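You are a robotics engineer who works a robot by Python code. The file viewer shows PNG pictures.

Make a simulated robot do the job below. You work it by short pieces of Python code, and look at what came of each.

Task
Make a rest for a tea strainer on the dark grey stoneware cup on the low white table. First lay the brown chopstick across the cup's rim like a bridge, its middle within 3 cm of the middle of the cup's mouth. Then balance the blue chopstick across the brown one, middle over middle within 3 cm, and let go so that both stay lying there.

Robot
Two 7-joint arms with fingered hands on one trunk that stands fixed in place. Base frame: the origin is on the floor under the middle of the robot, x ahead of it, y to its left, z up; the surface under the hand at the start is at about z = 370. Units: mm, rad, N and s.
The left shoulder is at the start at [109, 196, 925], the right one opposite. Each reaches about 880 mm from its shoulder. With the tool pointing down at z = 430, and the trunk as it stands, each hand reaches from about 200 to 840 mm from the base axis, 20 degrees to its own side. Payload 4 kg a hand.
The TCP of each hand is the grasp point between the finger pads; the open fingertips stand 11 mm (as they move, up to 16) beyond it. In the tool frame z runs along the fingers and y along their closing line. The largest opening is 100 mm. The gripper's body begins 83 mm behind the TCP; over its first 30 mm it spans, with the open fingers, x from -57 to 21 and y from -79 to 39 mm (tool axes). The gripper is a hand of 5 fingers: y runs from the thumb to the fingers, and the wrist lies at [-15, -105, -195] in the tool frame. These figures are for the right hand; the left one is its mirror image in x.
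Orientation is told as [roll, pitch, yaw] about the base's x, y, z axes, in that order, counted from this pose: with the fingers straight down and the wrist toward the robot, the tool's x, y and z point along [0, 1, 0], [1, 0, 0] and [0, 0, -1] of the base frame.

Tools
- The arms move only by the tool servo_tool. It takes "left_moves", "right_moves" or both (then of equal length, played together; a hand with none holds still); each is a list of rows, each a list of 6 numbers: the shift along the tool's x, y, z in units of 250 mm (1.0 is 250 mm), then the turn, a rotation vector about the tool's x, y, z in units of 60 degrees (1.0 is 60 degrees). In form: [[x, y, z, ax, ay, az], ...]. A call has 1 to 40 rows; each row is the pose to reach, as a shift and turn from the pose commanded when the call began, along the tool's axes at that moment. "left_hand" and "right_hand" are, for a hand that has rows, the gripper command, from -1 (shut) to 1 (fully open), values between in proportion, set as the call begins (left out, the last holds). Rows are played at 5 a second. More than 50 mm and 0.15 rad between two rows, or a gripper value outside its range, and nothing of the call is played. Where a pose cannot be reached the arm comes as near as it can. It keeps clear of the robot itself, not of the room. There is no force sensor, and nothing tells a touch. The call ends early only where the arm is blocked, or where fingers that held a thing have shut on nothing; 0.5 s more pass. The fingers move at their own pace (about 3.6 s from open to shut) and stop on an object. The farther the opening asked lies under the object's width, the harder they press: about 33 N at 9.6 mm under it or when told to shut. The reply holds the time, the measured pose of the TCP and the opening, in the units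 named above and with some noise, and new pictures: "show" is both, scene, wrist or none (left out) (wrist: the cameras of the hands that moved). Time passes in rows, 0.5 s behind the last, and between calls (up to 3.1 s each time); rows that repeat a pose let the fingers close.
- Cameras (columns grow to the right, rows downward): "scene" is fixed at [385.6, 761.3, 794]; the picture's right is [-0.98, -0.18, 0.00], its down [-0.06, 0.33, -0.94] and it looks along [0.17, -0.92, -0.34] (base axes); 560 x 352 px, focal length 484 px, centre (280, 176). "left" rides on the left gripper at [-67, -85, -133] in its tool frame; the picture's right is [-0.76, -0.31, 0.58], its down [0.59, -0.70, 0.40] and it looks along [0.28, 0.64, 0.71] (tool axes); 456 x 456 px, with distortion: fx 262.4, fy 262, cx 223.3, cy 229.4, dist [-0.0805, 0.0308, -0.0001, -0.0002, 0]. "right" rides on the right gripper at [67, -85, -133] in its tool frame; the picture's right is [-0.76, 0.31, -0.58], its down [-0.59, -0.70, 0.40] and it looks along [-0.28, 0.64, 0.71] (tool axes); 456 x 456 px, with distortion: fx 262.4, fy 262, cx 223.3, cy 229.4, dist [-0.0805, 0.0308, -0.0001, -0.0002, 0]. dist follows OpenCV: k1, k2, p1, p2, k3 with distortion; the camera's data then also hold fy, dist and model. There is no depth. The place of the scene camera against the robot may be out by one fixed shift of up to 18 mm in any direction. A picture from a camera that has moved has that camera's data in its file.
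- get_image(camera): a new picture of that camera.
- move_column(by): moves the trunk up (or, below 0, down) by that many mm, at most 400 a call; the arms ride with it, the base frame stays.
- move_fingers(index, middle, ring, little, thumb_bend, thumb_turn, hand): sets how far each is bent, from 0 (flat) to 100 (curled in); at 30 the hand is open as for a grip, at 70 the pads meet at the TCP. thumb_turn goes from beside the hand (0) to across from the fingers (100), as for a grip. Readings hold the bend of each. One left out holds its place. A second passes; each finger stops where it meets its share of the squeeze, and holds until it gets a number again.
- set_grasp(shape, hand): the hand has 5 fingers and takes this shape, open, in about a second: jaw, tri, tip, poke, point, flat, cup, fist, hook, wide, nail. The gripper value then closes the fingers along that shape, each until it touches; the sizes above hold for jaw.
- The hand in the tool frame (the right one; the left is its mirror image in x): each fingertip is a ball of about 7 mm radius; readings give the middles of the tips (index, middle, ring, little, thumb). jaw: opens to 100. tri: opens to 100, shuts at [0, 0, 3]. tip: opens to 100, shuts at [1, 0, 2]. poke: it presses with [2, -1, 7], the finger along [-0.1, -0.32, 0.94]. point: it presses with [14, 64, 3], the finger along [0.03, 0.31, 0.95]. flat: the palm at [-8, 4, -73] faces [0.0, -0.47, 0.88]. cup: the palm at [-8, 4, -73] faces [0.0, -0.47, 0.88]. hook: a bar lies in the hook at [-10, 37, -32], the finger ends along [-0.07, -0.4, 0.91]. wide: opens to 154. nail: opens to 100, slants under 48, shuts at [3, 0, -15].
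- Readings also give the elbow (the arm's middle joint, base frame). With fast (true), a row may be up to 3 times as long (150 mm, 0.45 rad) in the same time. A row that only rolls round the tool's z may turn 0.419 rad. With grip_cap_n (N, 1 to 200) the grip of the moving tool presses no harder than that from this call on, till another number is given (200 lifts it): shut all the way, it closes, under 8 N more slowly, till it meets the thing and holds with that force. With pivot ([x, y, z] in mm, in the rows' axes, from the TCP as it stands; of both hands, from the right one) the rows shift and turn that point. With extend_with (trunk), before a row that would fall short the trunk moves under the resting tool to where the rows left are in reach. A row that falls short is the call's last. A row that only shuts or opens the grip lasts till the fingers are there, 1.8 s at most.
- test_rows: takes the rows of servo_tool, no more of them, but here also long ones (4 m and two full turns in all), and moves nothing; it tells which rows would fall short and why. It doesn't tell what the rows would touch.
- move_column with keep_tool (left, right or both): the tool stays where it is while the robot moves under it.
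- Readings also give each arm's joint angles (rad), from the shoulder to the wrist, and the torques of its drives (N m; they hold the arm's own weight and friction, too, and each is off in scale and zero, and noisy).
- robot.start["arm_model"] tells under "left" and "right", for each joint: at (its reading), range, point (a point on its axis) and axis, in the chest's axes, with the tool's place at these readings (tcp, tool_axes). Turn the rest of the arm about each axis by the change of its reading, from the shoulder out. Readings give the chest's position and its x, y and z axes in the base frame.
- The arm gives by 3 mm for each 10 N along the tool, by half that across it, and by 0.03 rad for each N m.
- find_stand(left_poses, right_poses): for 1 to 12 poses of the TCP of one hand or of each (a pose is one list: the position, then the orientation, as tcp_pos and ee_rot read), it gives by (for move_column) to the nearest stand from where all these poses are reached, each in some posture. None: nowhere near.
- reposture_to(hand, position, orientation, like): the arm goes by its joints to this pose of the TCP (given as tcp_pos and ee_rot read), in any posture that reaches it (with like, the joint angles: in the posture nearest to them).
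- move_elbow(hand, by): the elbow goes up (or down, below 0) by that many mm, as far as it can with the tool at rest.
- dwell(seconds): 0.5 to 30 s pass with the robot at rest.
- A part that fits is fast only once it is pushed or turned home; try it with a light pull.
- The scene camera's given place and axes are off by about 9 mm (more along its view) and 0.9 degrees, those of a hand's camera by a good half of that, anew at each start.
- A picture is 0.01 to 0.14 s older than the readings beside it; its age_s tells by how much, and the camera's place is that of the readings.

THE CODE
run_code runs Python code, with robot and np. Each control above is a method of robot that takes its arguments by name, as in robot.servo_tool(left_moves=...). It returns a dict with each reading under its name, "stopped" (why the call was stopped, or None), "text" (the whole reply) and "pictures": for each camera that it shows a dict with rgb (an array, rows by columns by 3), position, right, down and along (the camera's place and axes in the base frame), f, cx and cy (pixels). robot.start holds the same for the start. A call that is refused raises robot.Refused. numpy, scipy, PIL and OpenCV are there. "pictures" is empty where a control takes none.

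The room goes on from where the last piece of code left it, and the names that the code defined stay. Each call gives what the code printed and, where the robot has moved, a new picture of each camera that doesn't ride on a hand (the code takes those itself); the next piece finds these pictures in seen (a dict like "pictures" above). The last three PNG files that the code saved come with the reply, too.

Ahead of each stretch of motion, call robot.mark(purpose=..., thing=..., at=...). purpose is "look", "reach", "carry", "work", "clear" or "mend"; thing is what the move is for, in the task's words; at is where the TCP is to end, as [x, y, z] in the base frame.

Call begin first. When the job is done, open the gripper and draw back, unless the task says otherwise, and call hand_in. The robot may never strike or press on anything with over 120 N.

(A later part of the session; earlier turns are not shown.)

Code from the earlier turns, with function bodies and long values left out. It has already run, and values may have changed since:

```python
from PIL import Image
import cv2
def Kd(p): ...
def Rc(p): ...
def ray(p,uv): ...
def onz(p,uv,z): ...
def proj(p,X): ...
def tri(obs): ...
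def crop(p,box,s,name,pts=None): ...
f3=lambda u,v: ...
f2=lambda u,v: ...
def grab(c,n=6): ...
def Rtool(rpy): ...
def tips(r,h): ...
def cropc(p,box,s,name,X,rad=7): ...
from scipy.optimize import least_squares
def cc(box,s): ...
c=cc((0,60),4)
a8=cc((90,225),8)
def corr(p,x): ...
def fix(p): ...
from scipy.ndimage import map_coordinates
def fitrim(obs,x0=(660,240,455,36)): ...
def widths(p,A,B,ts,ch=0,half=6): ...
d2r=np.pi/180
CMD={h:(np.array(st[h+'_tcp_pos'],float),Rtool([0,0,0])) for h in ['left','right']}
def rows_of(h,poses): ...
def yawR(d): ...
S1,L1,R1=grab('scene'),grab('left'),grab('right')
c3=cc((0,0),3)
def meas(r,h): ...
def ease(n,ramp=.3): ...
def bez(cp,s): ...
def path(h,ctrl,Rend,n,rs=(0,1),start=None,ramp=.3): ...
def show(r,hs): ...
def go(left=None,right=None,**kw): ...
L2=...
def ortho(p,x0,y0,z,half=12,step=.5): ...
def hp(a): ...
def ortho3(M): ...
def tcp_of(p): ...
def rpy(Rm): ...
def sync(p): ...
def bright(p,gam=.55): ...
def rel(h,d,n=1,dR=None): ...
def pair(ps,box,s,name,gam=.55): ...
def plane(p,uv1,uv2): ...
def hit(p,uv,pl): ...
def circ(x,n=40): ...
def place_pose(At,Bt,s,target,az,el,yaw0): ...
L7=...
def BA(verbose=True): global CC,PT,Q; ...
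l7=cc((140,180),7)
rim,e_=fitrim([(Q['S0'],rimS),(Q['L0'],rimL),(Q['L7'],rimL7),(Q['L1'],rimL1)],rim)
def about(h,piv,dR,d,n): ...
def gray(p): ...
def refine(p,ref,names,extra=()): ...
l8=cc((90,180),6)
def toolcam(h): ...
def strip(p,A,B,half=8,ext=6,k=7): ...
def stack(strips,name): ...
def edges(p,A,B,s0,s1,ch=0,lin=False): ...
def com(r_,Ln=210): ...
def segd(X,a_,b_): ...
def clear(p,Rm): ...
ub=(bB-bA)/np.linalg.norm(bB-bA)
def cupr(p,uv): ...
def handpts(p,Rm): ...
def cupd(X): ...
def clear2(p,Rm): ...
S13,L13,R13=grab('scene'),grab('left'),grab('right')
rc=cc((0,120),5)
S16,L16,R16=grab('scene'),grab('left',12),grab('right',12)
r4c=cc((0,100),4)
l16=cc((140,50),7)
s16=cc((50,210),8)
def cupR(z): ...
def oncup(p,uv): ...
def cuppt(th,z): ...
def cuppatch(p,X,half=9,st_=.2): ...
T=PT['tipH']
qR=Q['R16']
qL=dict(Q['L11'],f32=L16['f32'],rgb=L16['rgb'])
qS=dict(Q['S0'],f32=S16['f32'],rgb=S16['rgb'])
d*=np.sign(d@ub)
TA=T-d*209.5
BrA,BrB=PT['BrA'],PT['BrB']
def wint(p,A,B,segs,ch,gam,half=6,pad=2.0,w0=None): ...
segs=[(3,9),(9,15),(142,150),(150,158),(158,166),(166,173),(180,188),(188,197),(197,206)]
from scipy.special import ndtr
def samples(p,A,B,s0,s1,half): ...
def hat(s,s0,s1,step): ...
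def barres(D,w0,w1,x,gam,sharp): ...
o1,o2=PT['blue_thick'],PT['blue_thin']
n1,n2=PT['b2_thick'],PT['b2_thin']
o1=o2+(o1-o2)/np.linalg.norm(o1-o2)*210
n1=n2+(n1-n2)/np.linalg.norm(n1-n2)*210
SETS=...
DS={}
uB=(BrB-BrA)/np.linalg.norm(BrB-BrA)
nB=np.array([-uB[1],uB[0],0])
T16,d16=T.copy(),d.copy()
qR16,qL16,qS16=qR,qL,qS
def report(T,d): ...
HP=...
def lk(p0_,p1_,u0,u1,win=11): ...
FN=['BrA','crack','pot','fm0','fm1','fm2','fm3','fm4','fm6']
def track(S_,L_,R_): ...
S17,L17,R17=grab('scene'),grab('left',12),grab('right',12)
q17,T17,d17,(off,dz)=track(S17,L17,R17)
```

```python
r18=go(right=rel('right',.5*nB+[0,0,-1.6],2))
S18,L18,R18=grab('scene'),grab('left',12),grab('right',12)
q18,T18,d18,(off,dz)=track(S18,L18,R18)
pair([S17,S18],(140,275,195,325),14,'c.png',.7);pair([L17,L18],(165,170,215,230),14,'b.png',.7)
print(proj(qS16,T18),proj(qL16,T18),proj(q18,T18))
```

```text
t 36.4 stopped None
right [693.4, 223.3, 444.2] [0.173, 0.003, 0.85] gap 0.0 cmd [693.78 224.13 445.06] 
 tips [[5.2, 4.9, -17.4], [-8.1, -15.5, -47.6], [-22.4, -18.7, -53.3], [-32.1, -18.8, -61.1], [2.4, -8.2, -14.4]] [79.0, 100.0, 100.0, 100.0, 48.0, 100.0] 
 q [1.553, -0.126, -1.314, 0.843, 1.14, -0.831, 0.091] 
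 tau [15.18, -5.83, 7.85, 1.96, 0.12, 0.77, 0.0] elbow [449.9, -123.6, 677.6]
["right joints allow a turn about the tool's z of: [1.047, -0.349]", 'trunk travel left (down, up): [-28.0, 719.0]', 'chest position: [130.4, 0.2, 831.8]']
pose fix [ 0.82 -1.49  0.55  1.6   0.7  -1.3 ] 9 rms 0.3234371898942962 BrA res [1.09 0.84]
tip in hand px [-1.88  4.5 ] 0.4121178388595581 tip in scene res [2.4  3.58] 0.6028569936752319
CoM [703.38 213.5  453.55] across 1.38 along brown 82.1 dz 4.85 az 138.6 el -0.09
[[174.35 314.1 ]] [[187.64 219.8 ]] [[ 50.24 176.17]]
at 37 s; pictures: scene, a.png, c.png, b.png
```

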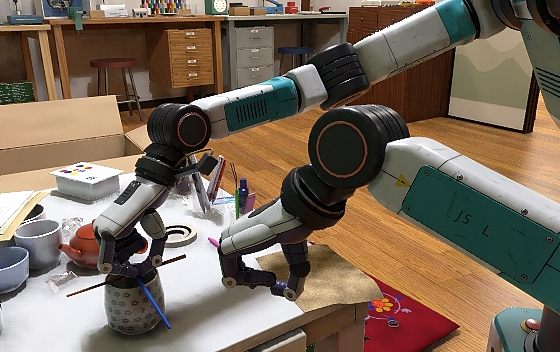

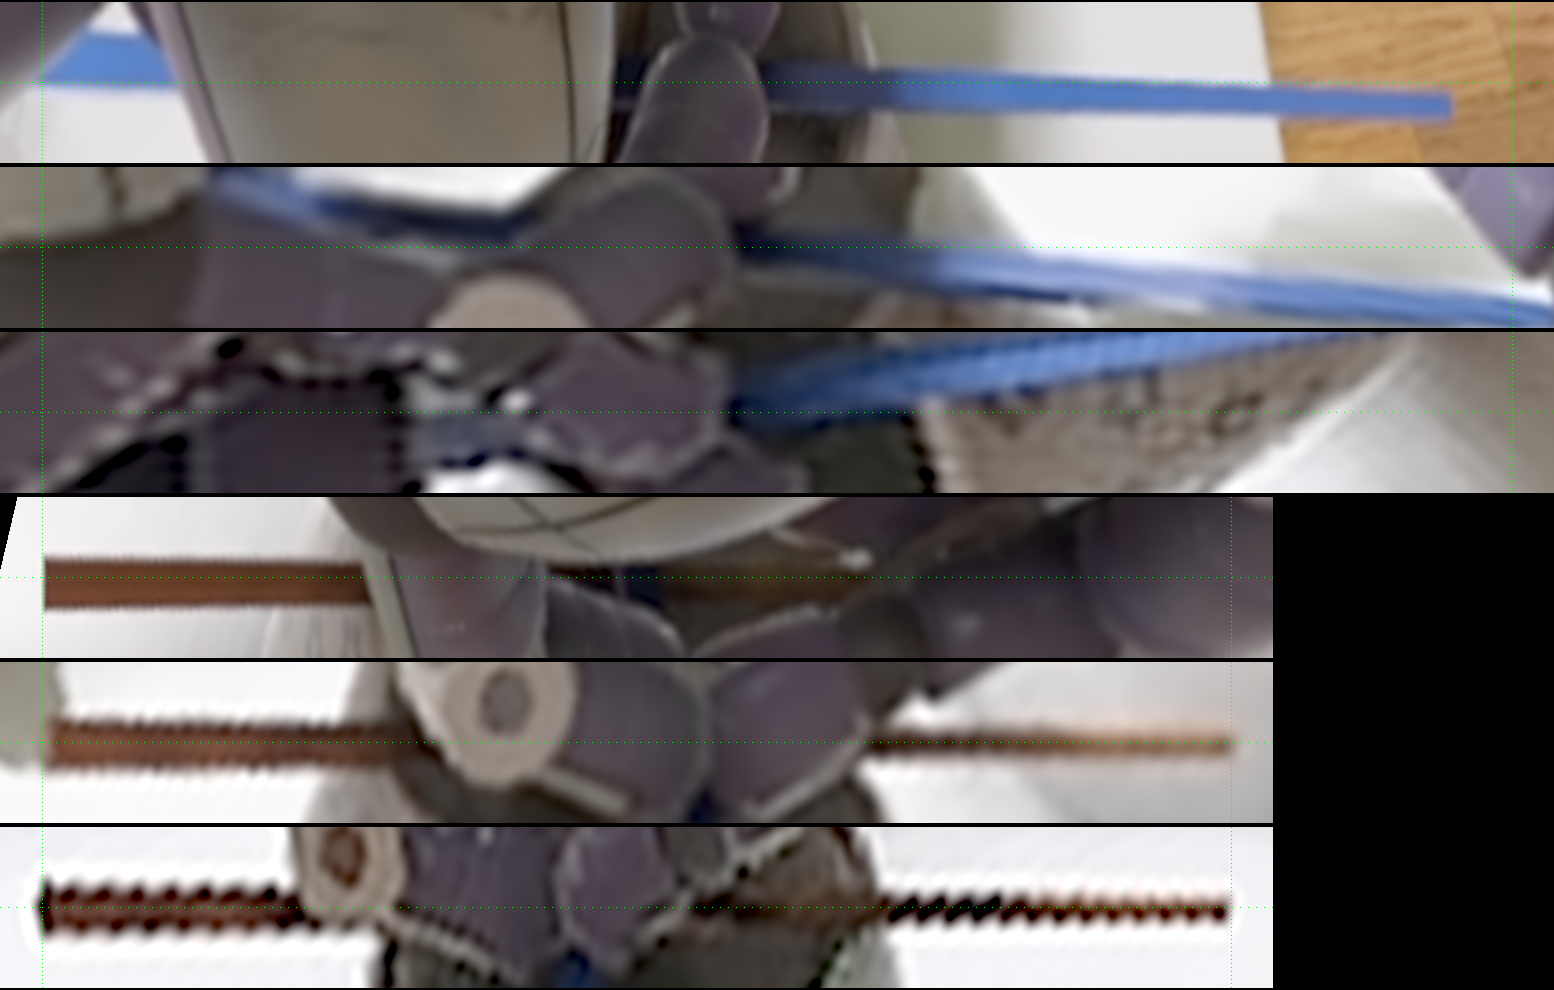

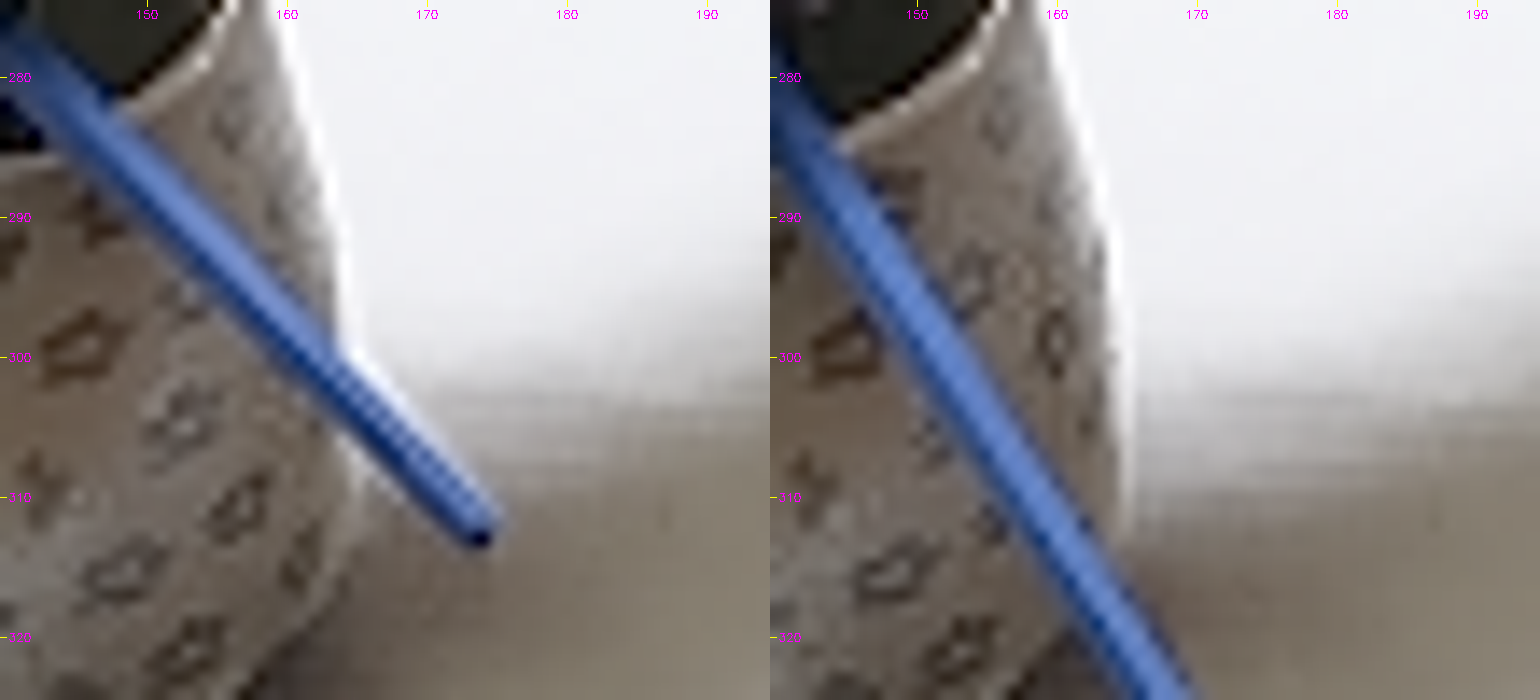

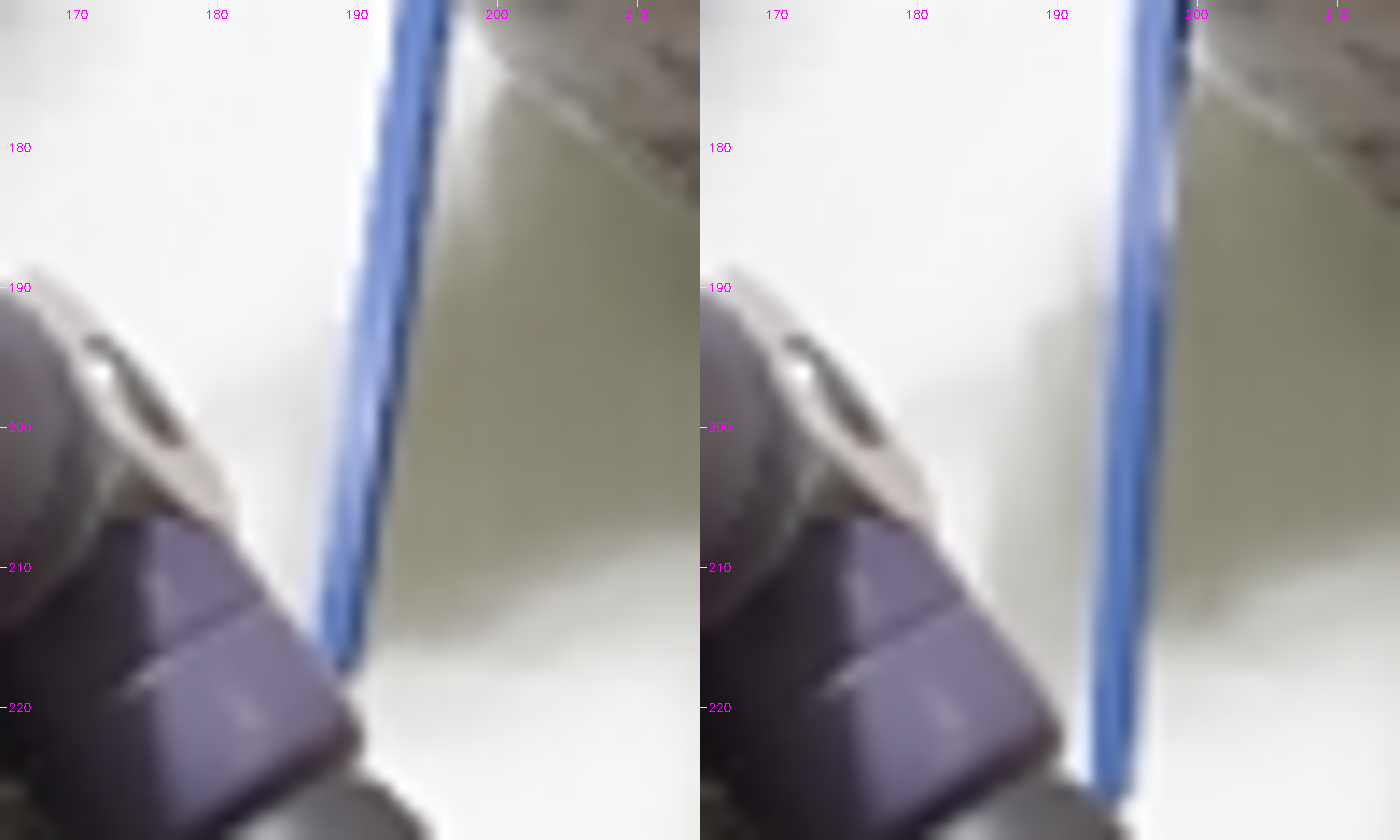

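```python
XF=np.array([PT[n] for n in ['fm0','fm1','fm2','fm3','fm4','fm6']]);print('cup L',lk(qL16,L18,proj(qL16,XF),proj(qL16,XF),7)-np.c_[proj(qL16,XF),np.zeros(6)])
uF=np.array([a8(*x) for x in [(358,622),(292,558),(216,554),(305,701)]]);print('cup S',lk(qS16,S18,uF,uF,7)-np.c_[uF,np.zeros(4)])
for nm,q_,p in (('L',qL16,L18),('S',qS16,S18),('L17',qL16,L17),('S17',qS16,S17)):
    u_=proj(q_,[BrA,BrB]);print('brown',nm,(lk(q_,p,u_,u_,9)-np.c_[u_,np.zeros(2)]).ravel())
o=[]
for p,box in ((S18,(155,312,185,342)),(L18,(180,210,210,240)),(R18,(47,170,77,200))):
    crop(bright(p,.7),box,17,'a.png');o.append(np.array(Image.open('a.png')))
Image.fromarray(np.hstack(o)).save('a.png')
crop(bright(L18),(140,60,290,240),7,'b.png');crop(bright(R18,.45),(170,225,280,345),10,'c.png')
```

```text
cup L [[0.12 0.   0.99]
 [0.12 0.   0.99]
 [0.12 0.   0.98]
 [0.   0.12 0.99]
 [0.12 0.   0.99]
 [0.   0.12 0.99]]
cup S [[ 0.    0.    1.  ]
 [ 0.    0.    1.  ]
 [ 0.    0.    1.  ]
 [-0.12  0.    0.94]]
brown L [-0.12  0.25  1.   -0.12  0.12  0.99]
brown S [ 0.12  0.    0.98 -0.12  0.    0.99]
brown L17 [ 0.    0.12  1.   -0.12  0.12  0.99]
brown S17 [0. 0. 1. 0. 0. 1.]
at 37 s; pictures: a.png, b.png, c.png
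```

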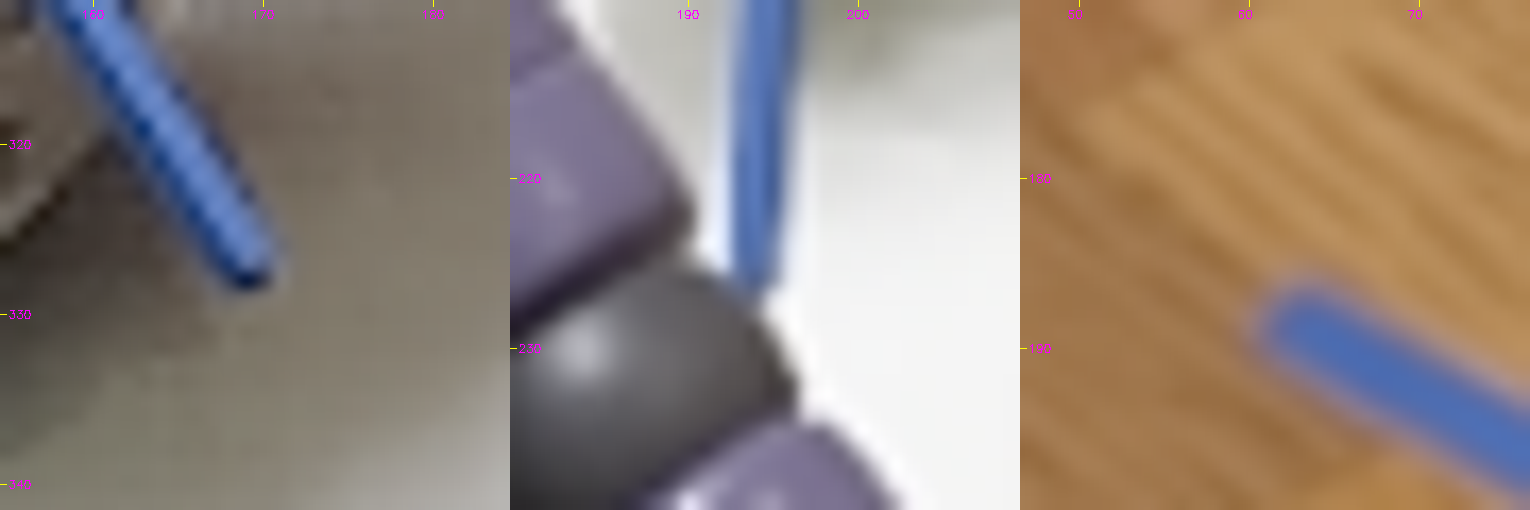

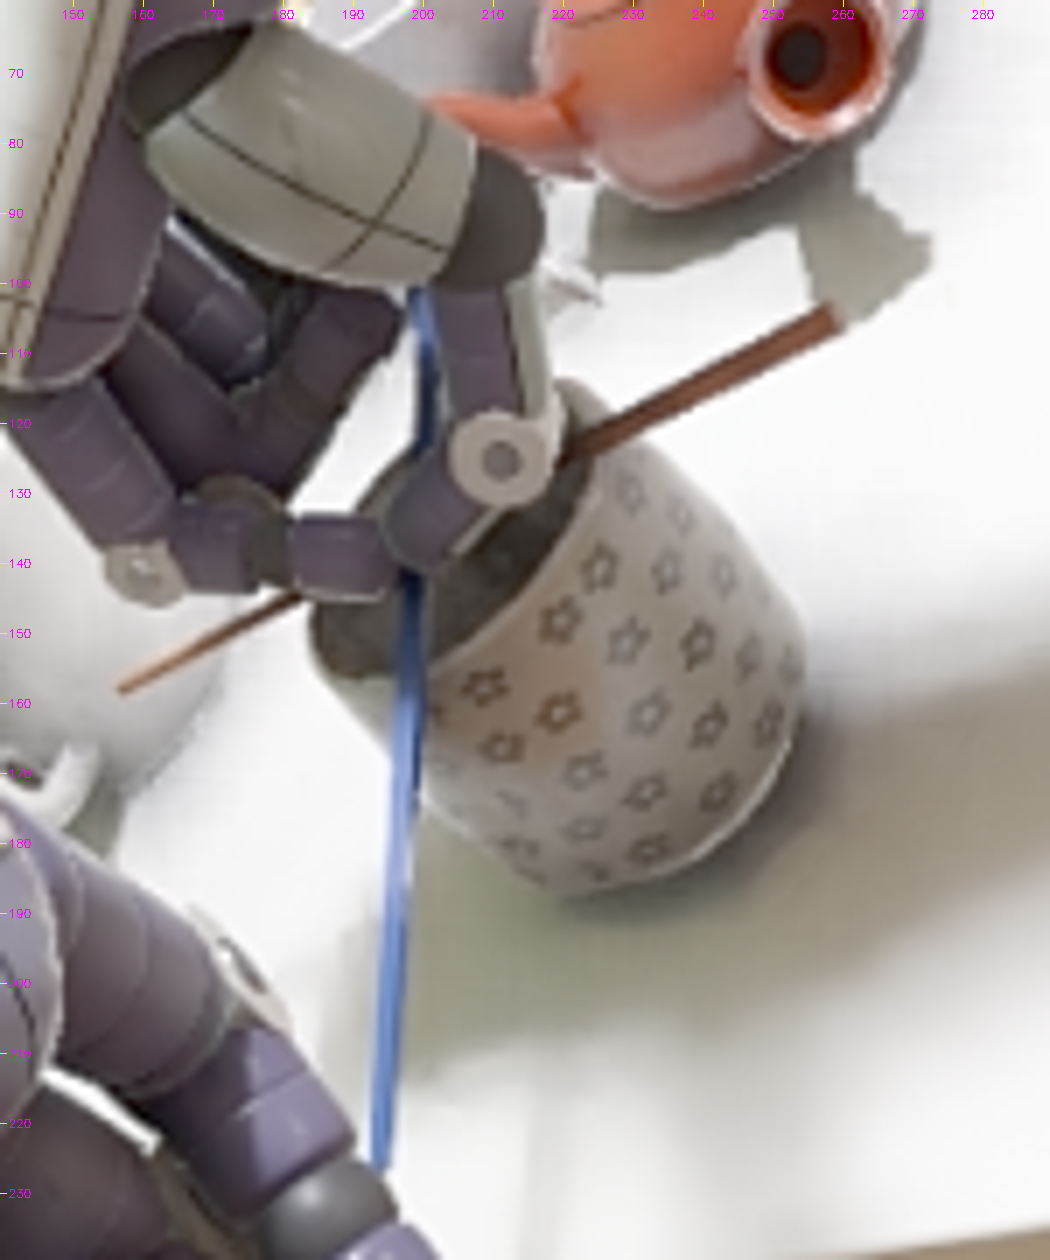

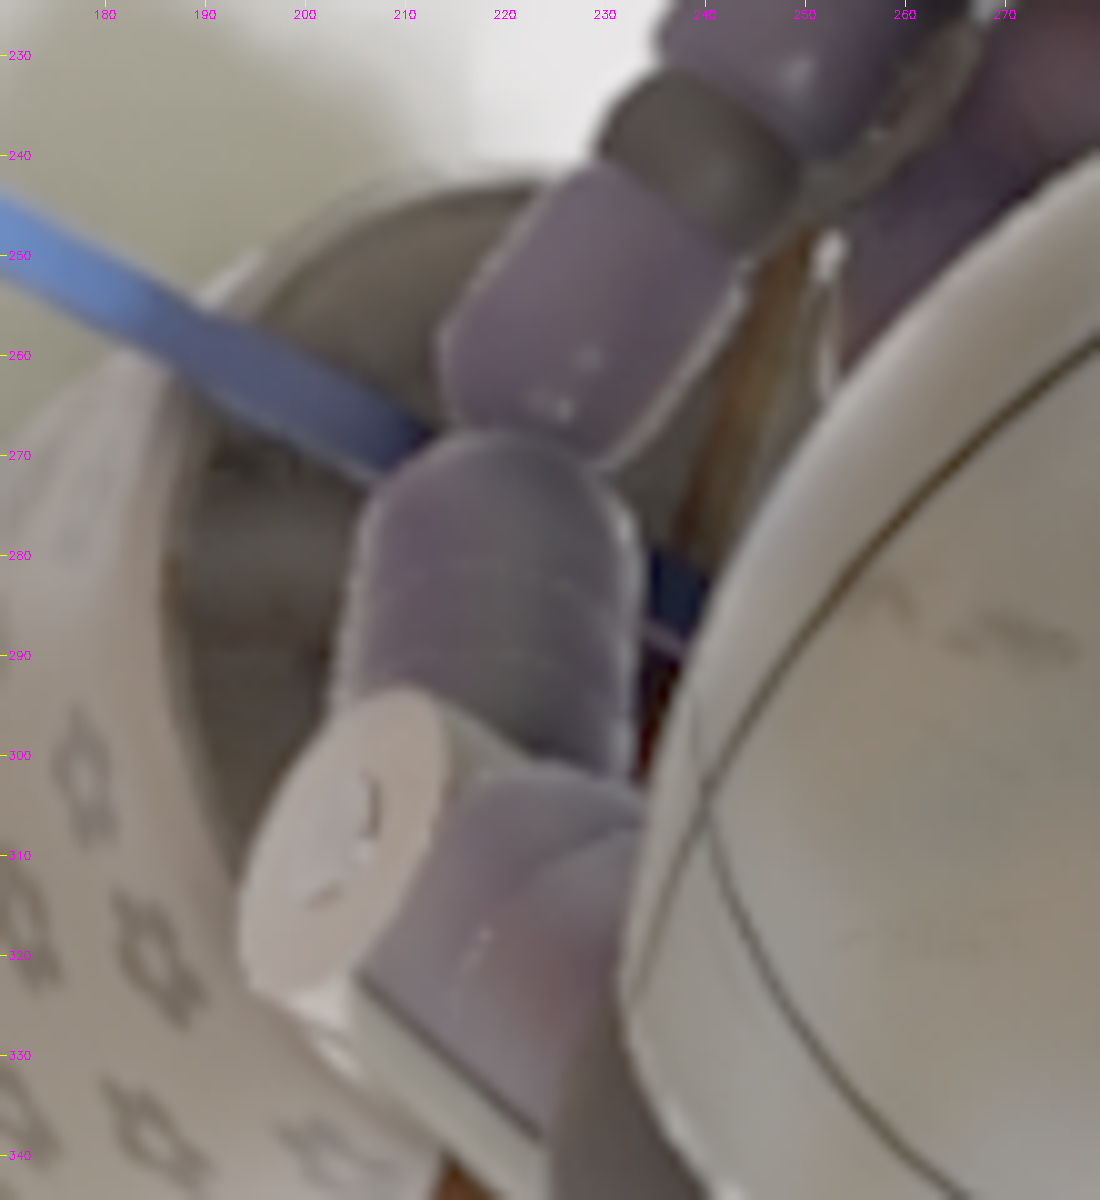

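```python
S19,L19,R19=grab('scene'),grab('left',12),grab('right',12)
print([np.abs(x['f32']-y['f32']).mean() for x,y in ((S19,S18),(L19,L18),(R19,R18))],R19['position'],R18['position'])
q19,T19,d19,_=track(S19,L19,R19)
X=np.array([PT[n] for n in FN]);print(lk(qR16,R19,proj(qR16,X),proj(q19,X),13)-np.c_[proj(q19,X),np.zeros(9)])
T,e_=tri([(qS16,cc((155,312),17)(254,277)),(qL16,cc((180,210),17)(755-510,290)),(q19,cc((47,170),17)(1274-1020,307))]);print(T,e_)
l18=cc((140,60),7)
N=np.array([plane(qL16,l18(381,1160),l18(425,350))[1],3*plane(q19,cc((47,170),17)(1274-1020,307),cc((170,225),10)(670,605))[1],plane(qS16,cc((155,312),17)(254,277),cc((140,275),14)(850-770,215))[1]])
d=np.linalg.svd(N)[2][2];d*=np.sign(d@ub);print(N@d);report(T,d)
def viewstrips(q,S_,L_,Tn,dn,name='a.png'):
    cs=(q,dict(qL16,f32=L_['f32']),dict(qS16,f32=S_['f32']))
    sts=[strip(p,Tn-dn*210,Tn)[2] for p in cs]+[strip(p,BrA,BrB)[2] for p in cs]
    for s_ in sts:
        s_[:]=255*(np.clip(s_,0,255)/255)**.55;s_[80,::8]=(0,255,0);s_[::4,42]=(0,255,0);s_[::4,-42]=(0,255,0)
    stack(sts,name)
viewstrips(q19,S19,L19,T,d)
```

```text
[np.float32(0.86338466), np.float32(0.7853437), np.float32(0.32650042)] [604.  186.9 586.6] [604.  186.9 586.6]
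pose fix [ 0.95 -1.65  0.38  1.07  0.4  -1.2 ] 9 rms 0.27790797722528304 BrA res [0.99 0.63]
tip in hand px [-2.    4.38] 0.4257534146308899 tip in scene res [3.01 3.75] 0.6096735596656799
CoM [703.34 213.46 453.76] across 1.39 along brown 82.0 dz 5.07 az 138.6 el -0.08
[[-1.   -0.62  1.  ]
 [ 0.    0.12  0.99]
 [-0.25  0.    0.99]
 [ 0.    0.    0.92]
 [ 0.12  0.12  0.95]
 [ 0.    0.12  0.98]
 [ 0.    0.12  0.98]
 [ 0.    0.    0.97]
 [ 0.    0.12  0.98]]
[613.26 302.08 436.43] [0.3, 0.5, 0.4]
[-0.01  0.   -0.  ]
CoM [702.22 212.77 455.52] across 1.77 along brown 80.8 dz 6.83 az 134.9 el -8.61
at 37 s; pictures: a.png
```

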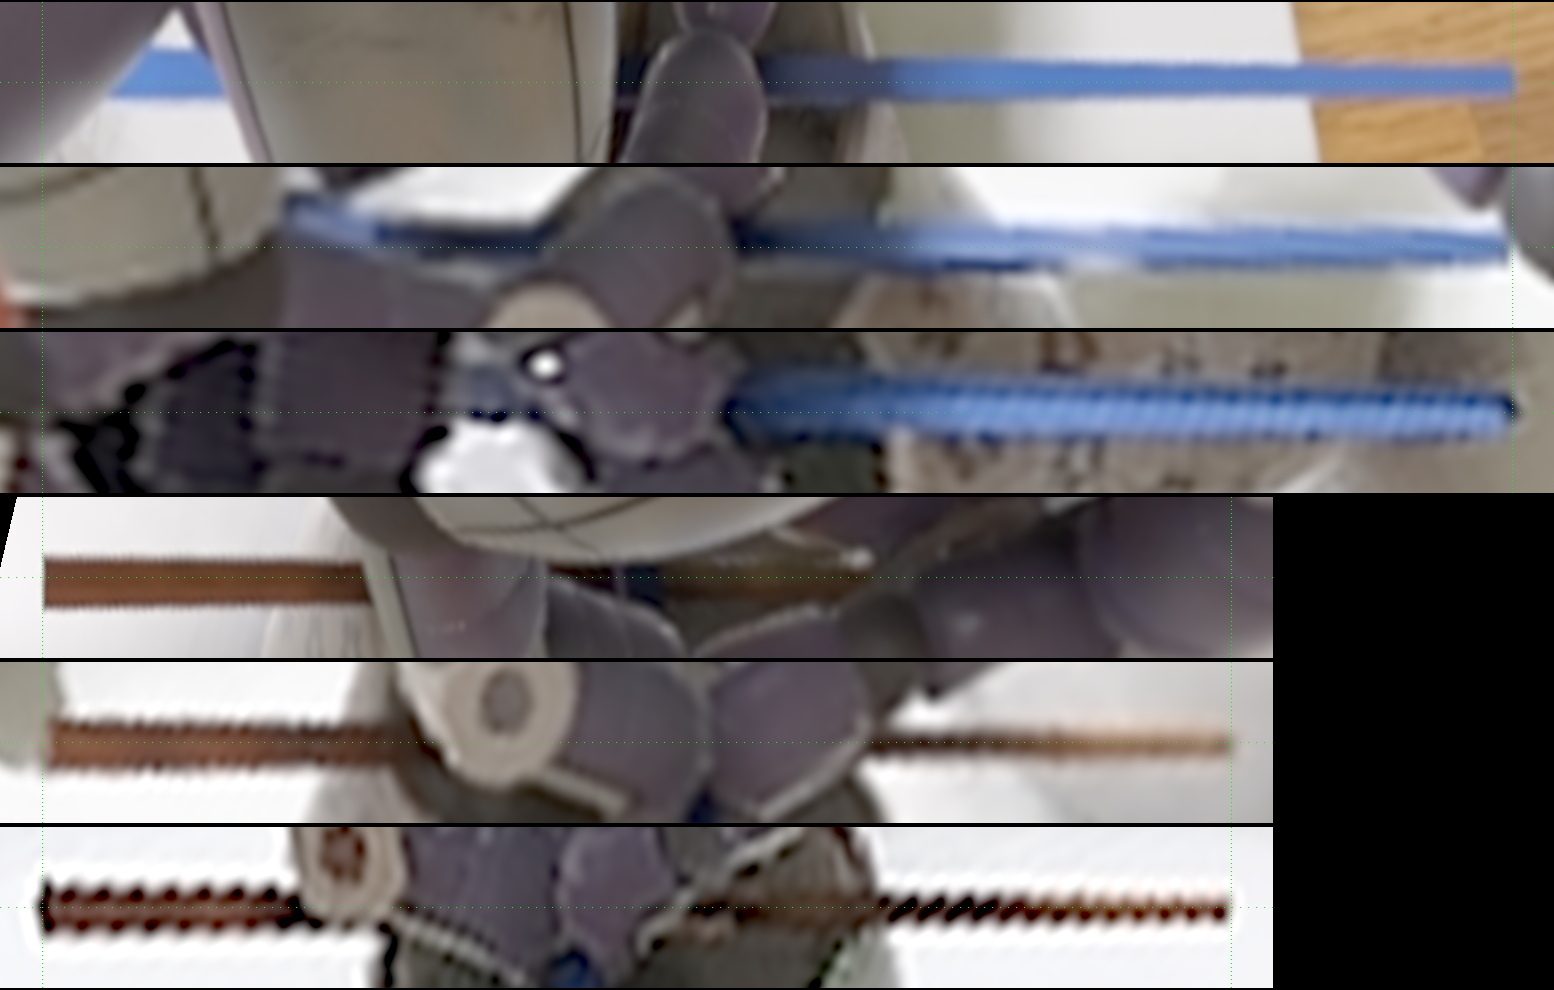

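```python
def axisfit(keys,A_,B_):
    rowsM=[];rhs=[]
    for k in keys:
        p,_,_,s0,s1=SETS[k]
        f_=least_squares(lambda x:barres(DS[k],5.6,2.8,x,1.8,0),[0,0,.7 if k[0]=='R' else .4,.2])
        u=(B_-A_)/210;n3=np.cross(u,A_-p['position']);n3/=np.linalg.norm(n3);n3*=np.sign(n3[2]);nh=np.cross([0,0,1],u)
        print(k,f_.x,round(f_.fun.std(),2))
        for s in (s0,s1):
            t=s/210;rowsM.append([(1-t)*(n3@nh),(1-t)*n3[2],t*(n3@nh),t*n3[2]]);rhs.append(f_.x[0]+f_.x[1]*(s-105)/105)
    x=np.linalg.lstsq(np.array(rowsM),np.array(rhs),rcond=None)[0];print('axis z thick/thin',A_[2]+x[1],B_[2]+x[3],'res',np.array(rowsM)@x-rhs)
axisfit(['R0','R1','L2','L7','L10','L0','S0'],o1,o2)
axisfit(['R11','R12','L11'],n1,n2)
# table height and slope from marks and shadows on it
print('scratch',tri([(Q['R12'],c3(429,609)),(Q['R15'],rc(708,425)),(Q['R16'],r4c(489,1135)),(Q['R11'],c3(322,354))]))
print('scratch2',tri([(Q['R12'],c3(477,183)),(Q['R16'],r4c(556,397)),(Q['R11'],cc((130,0),8)(175,224))]))
print('scratch3',tri([(Q['L7'],l7(897,147)),(Q['R1'],c3(104,344)),(Q['L10'],l8(1045,104)),(Q['R11'],c3(749,529))]))
print('paper corner',tri([(Q['L7'],c3(770,381)),(Q['R1'],c3(447,590)),(Q['R0'],c(513,650))]),PT['paper1'],PT['pen_tip'],PT['pen_end'])
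o=[]
for p,box in ((L2,(120,430,146,456)),(L1,(284,42,310,68)),(L7,(416,233,442,259))):
    crop(bright(p,.8),box,20,'a.png');o.append(np.array(Image.open('a.png')))
Image.fromarray(np.hstack(o)).save('a.png')
crop(bright(R13,.8),(200,30,320,165),9,'b.png',proj(fix(R13),circ(rim)))
```

```text
R0 [ 0.03  0.52  0.58 -0.14] 3.71
R1 [ 0.17  0.41  0.6  -0.01] 3.42
L2 [-0.17  0.46  0.42  0.32] 5.41
L7 [-0.51  0.31  0.41  0.26] 6.99
L10 [-0.43  0.39  0.41  0.27] 7.17
L0 [-0.1   0.11  0.39  0.03] 4.03
S0 [-0.44  0.57  0.27  0.83] 9.66
axis z thick/thin 373.89218872266963 373.27041130825063 res [ 0.2  -0.08 -0.17 -0.24  0.07  0.02  0.08  0.15  0.04 -0.    0.09  0.23
 -0.07 -0.08]
R11 [-0.45  0.49  0.72  0.35] 3.09
R12 [-0.15  0.26  0.69  0.29] 4.59
L11 [ 0.08 -0.19  0.4   0.15] 5.38
axis z thick/thin 373.55831942941023 373.66277326926377 res [ 0.02  0.06 -0.06 -0.07  0.01  0.04]
scratch (array([642.6 , 178.03, 371.07]), [0.3, 0.4, 0.3, 0.6])
scratch2 (array([688.65, 342.43, 369.78]), [0.7, 0.3, 0.5])
scratch3 (array([724.25, 119.76, 421.62]), [15.0, 24.6, 16.3, 10.8])
paper corner (array([798.97, -26.68, 370.66]), [0.2, 0.3, 0.4]) [ 880.27 -155.36  371.62] [597.78  31.26 375.23] [682.39 -47.75 375.39]
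at 37 s; pictures: a.png, b.png
```

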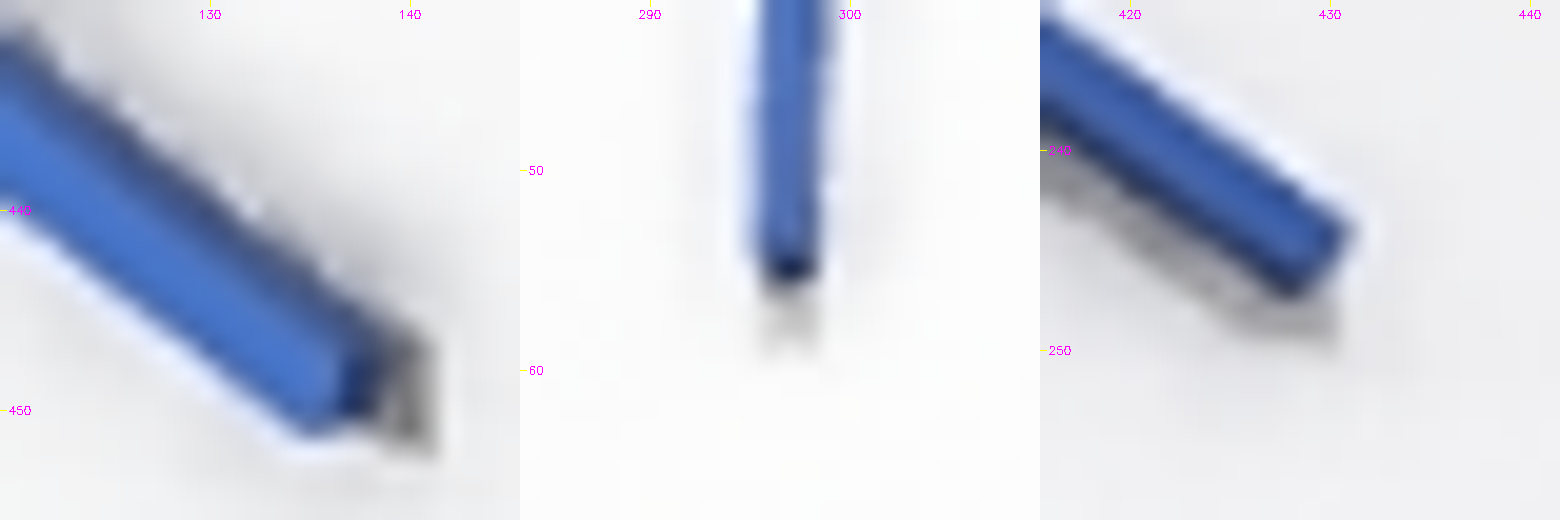

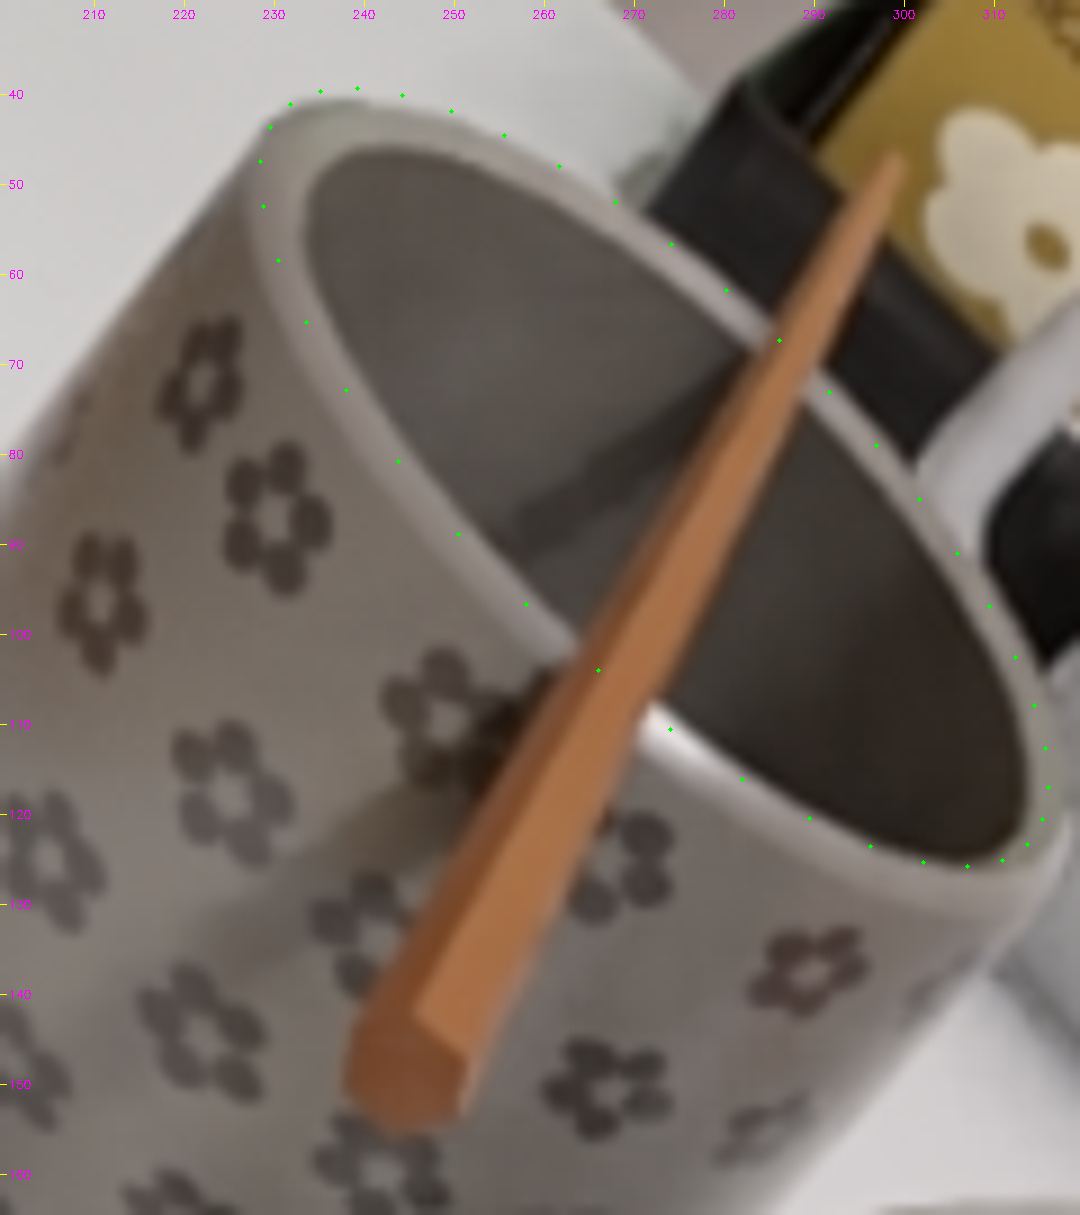

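```python
def report(T,d):
    C=T-d*105;sB=(C-BrA)@uB
    print('middle',C,'across %.2f along brown %.1f dz %.2f az %.1f el %.2f'%((C-BrA)@nB,sB,C[2]-(BrA+uB*sB)[2],np.degrees(np.arctan2(d[1],d[0])),np.degrees(np.arcsin(d[2]))));return (C-BrA)@nB,C[2]-(BrA+uB*sB)[2]
off,_=report(T,d);report(T19,d19)
p0,Rm=CMD['right'];pe=p0-nB*24.2+uB*1.5+[0,0,4.2]
robot.mark(purpose='carry',thing='blue chopstick',at=[round(float(v),1) for v in pe])
r20=go(right=path('right',[p0+[0,0,9],p0+[0,0,8]-nB*10,pe+[0,0,2],pe],Rm,7))
S20,L20,R20=grab('scene'),grab('left',12),grab('right',12)
q20,T20,d20,(off,dz)=track(S20,L20,R20)
crop(bright(S20),(50,210,230,345),8,'c.png');crop(bright(R20,.7),(0,130,380,456),4,'b.png')
```

```text
middle [686.52 228.53 452.15] across 23.97 along brown 82.1 dz 3.46 az 134.9 el -8.61
middle [686.46 228.34 453.73] across 23.89 along brown 82.0 dz 5.03 az 138.6 el -0.08
t 38.4 stopped None
right [711.9, 207.9, 448.7] [0.173, 0.003, 0.85] gap 0.0 cmd [712.88 209.19 449.26] 
 tips [[5.2, 4.9, -17.4], [-8.1, -15.5, -47.6], [-22.4, -18.7, -53.3], [-32.1, -18.8, -61.1], [2.4, -8.2, -14.4]] [79.0, 100.0, 100.0, 100.0, 48.0, 100.0] 
 q [1.651, -0.11, -1.484, 0.78, 1.375, -0.75, 0.035] 
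 tau [14.99, -3.84, 8.54, 0.96, 0.17, 0.83, -0.03] elbow [464.8, -127.1, 704.1]
["right joints allow a turn about the tool's z of: [1.047, -0.349]", 'trunk travel left (down, up): [-28.0, 719.0]', 'chest position: [130.7, 0.1, 831.3]']
pose fix [-0.15  0.1   0.15  0.66 -0.11 -1.1 ] 8 rms 0.6031491105640671 BrA res [1.37 1.05]
tip in hand px [-5.    4.88] 0.5575391054153442 tip in scene res [-0.6  -2.43] 0.5866003632545471
middle [704.78 213.15 457.66] across 0.11 along brown 82.8 dz 8.97 az 138.7 el -0.04
at 38 s; pictures: scene, a.png, c.png, b.png
```

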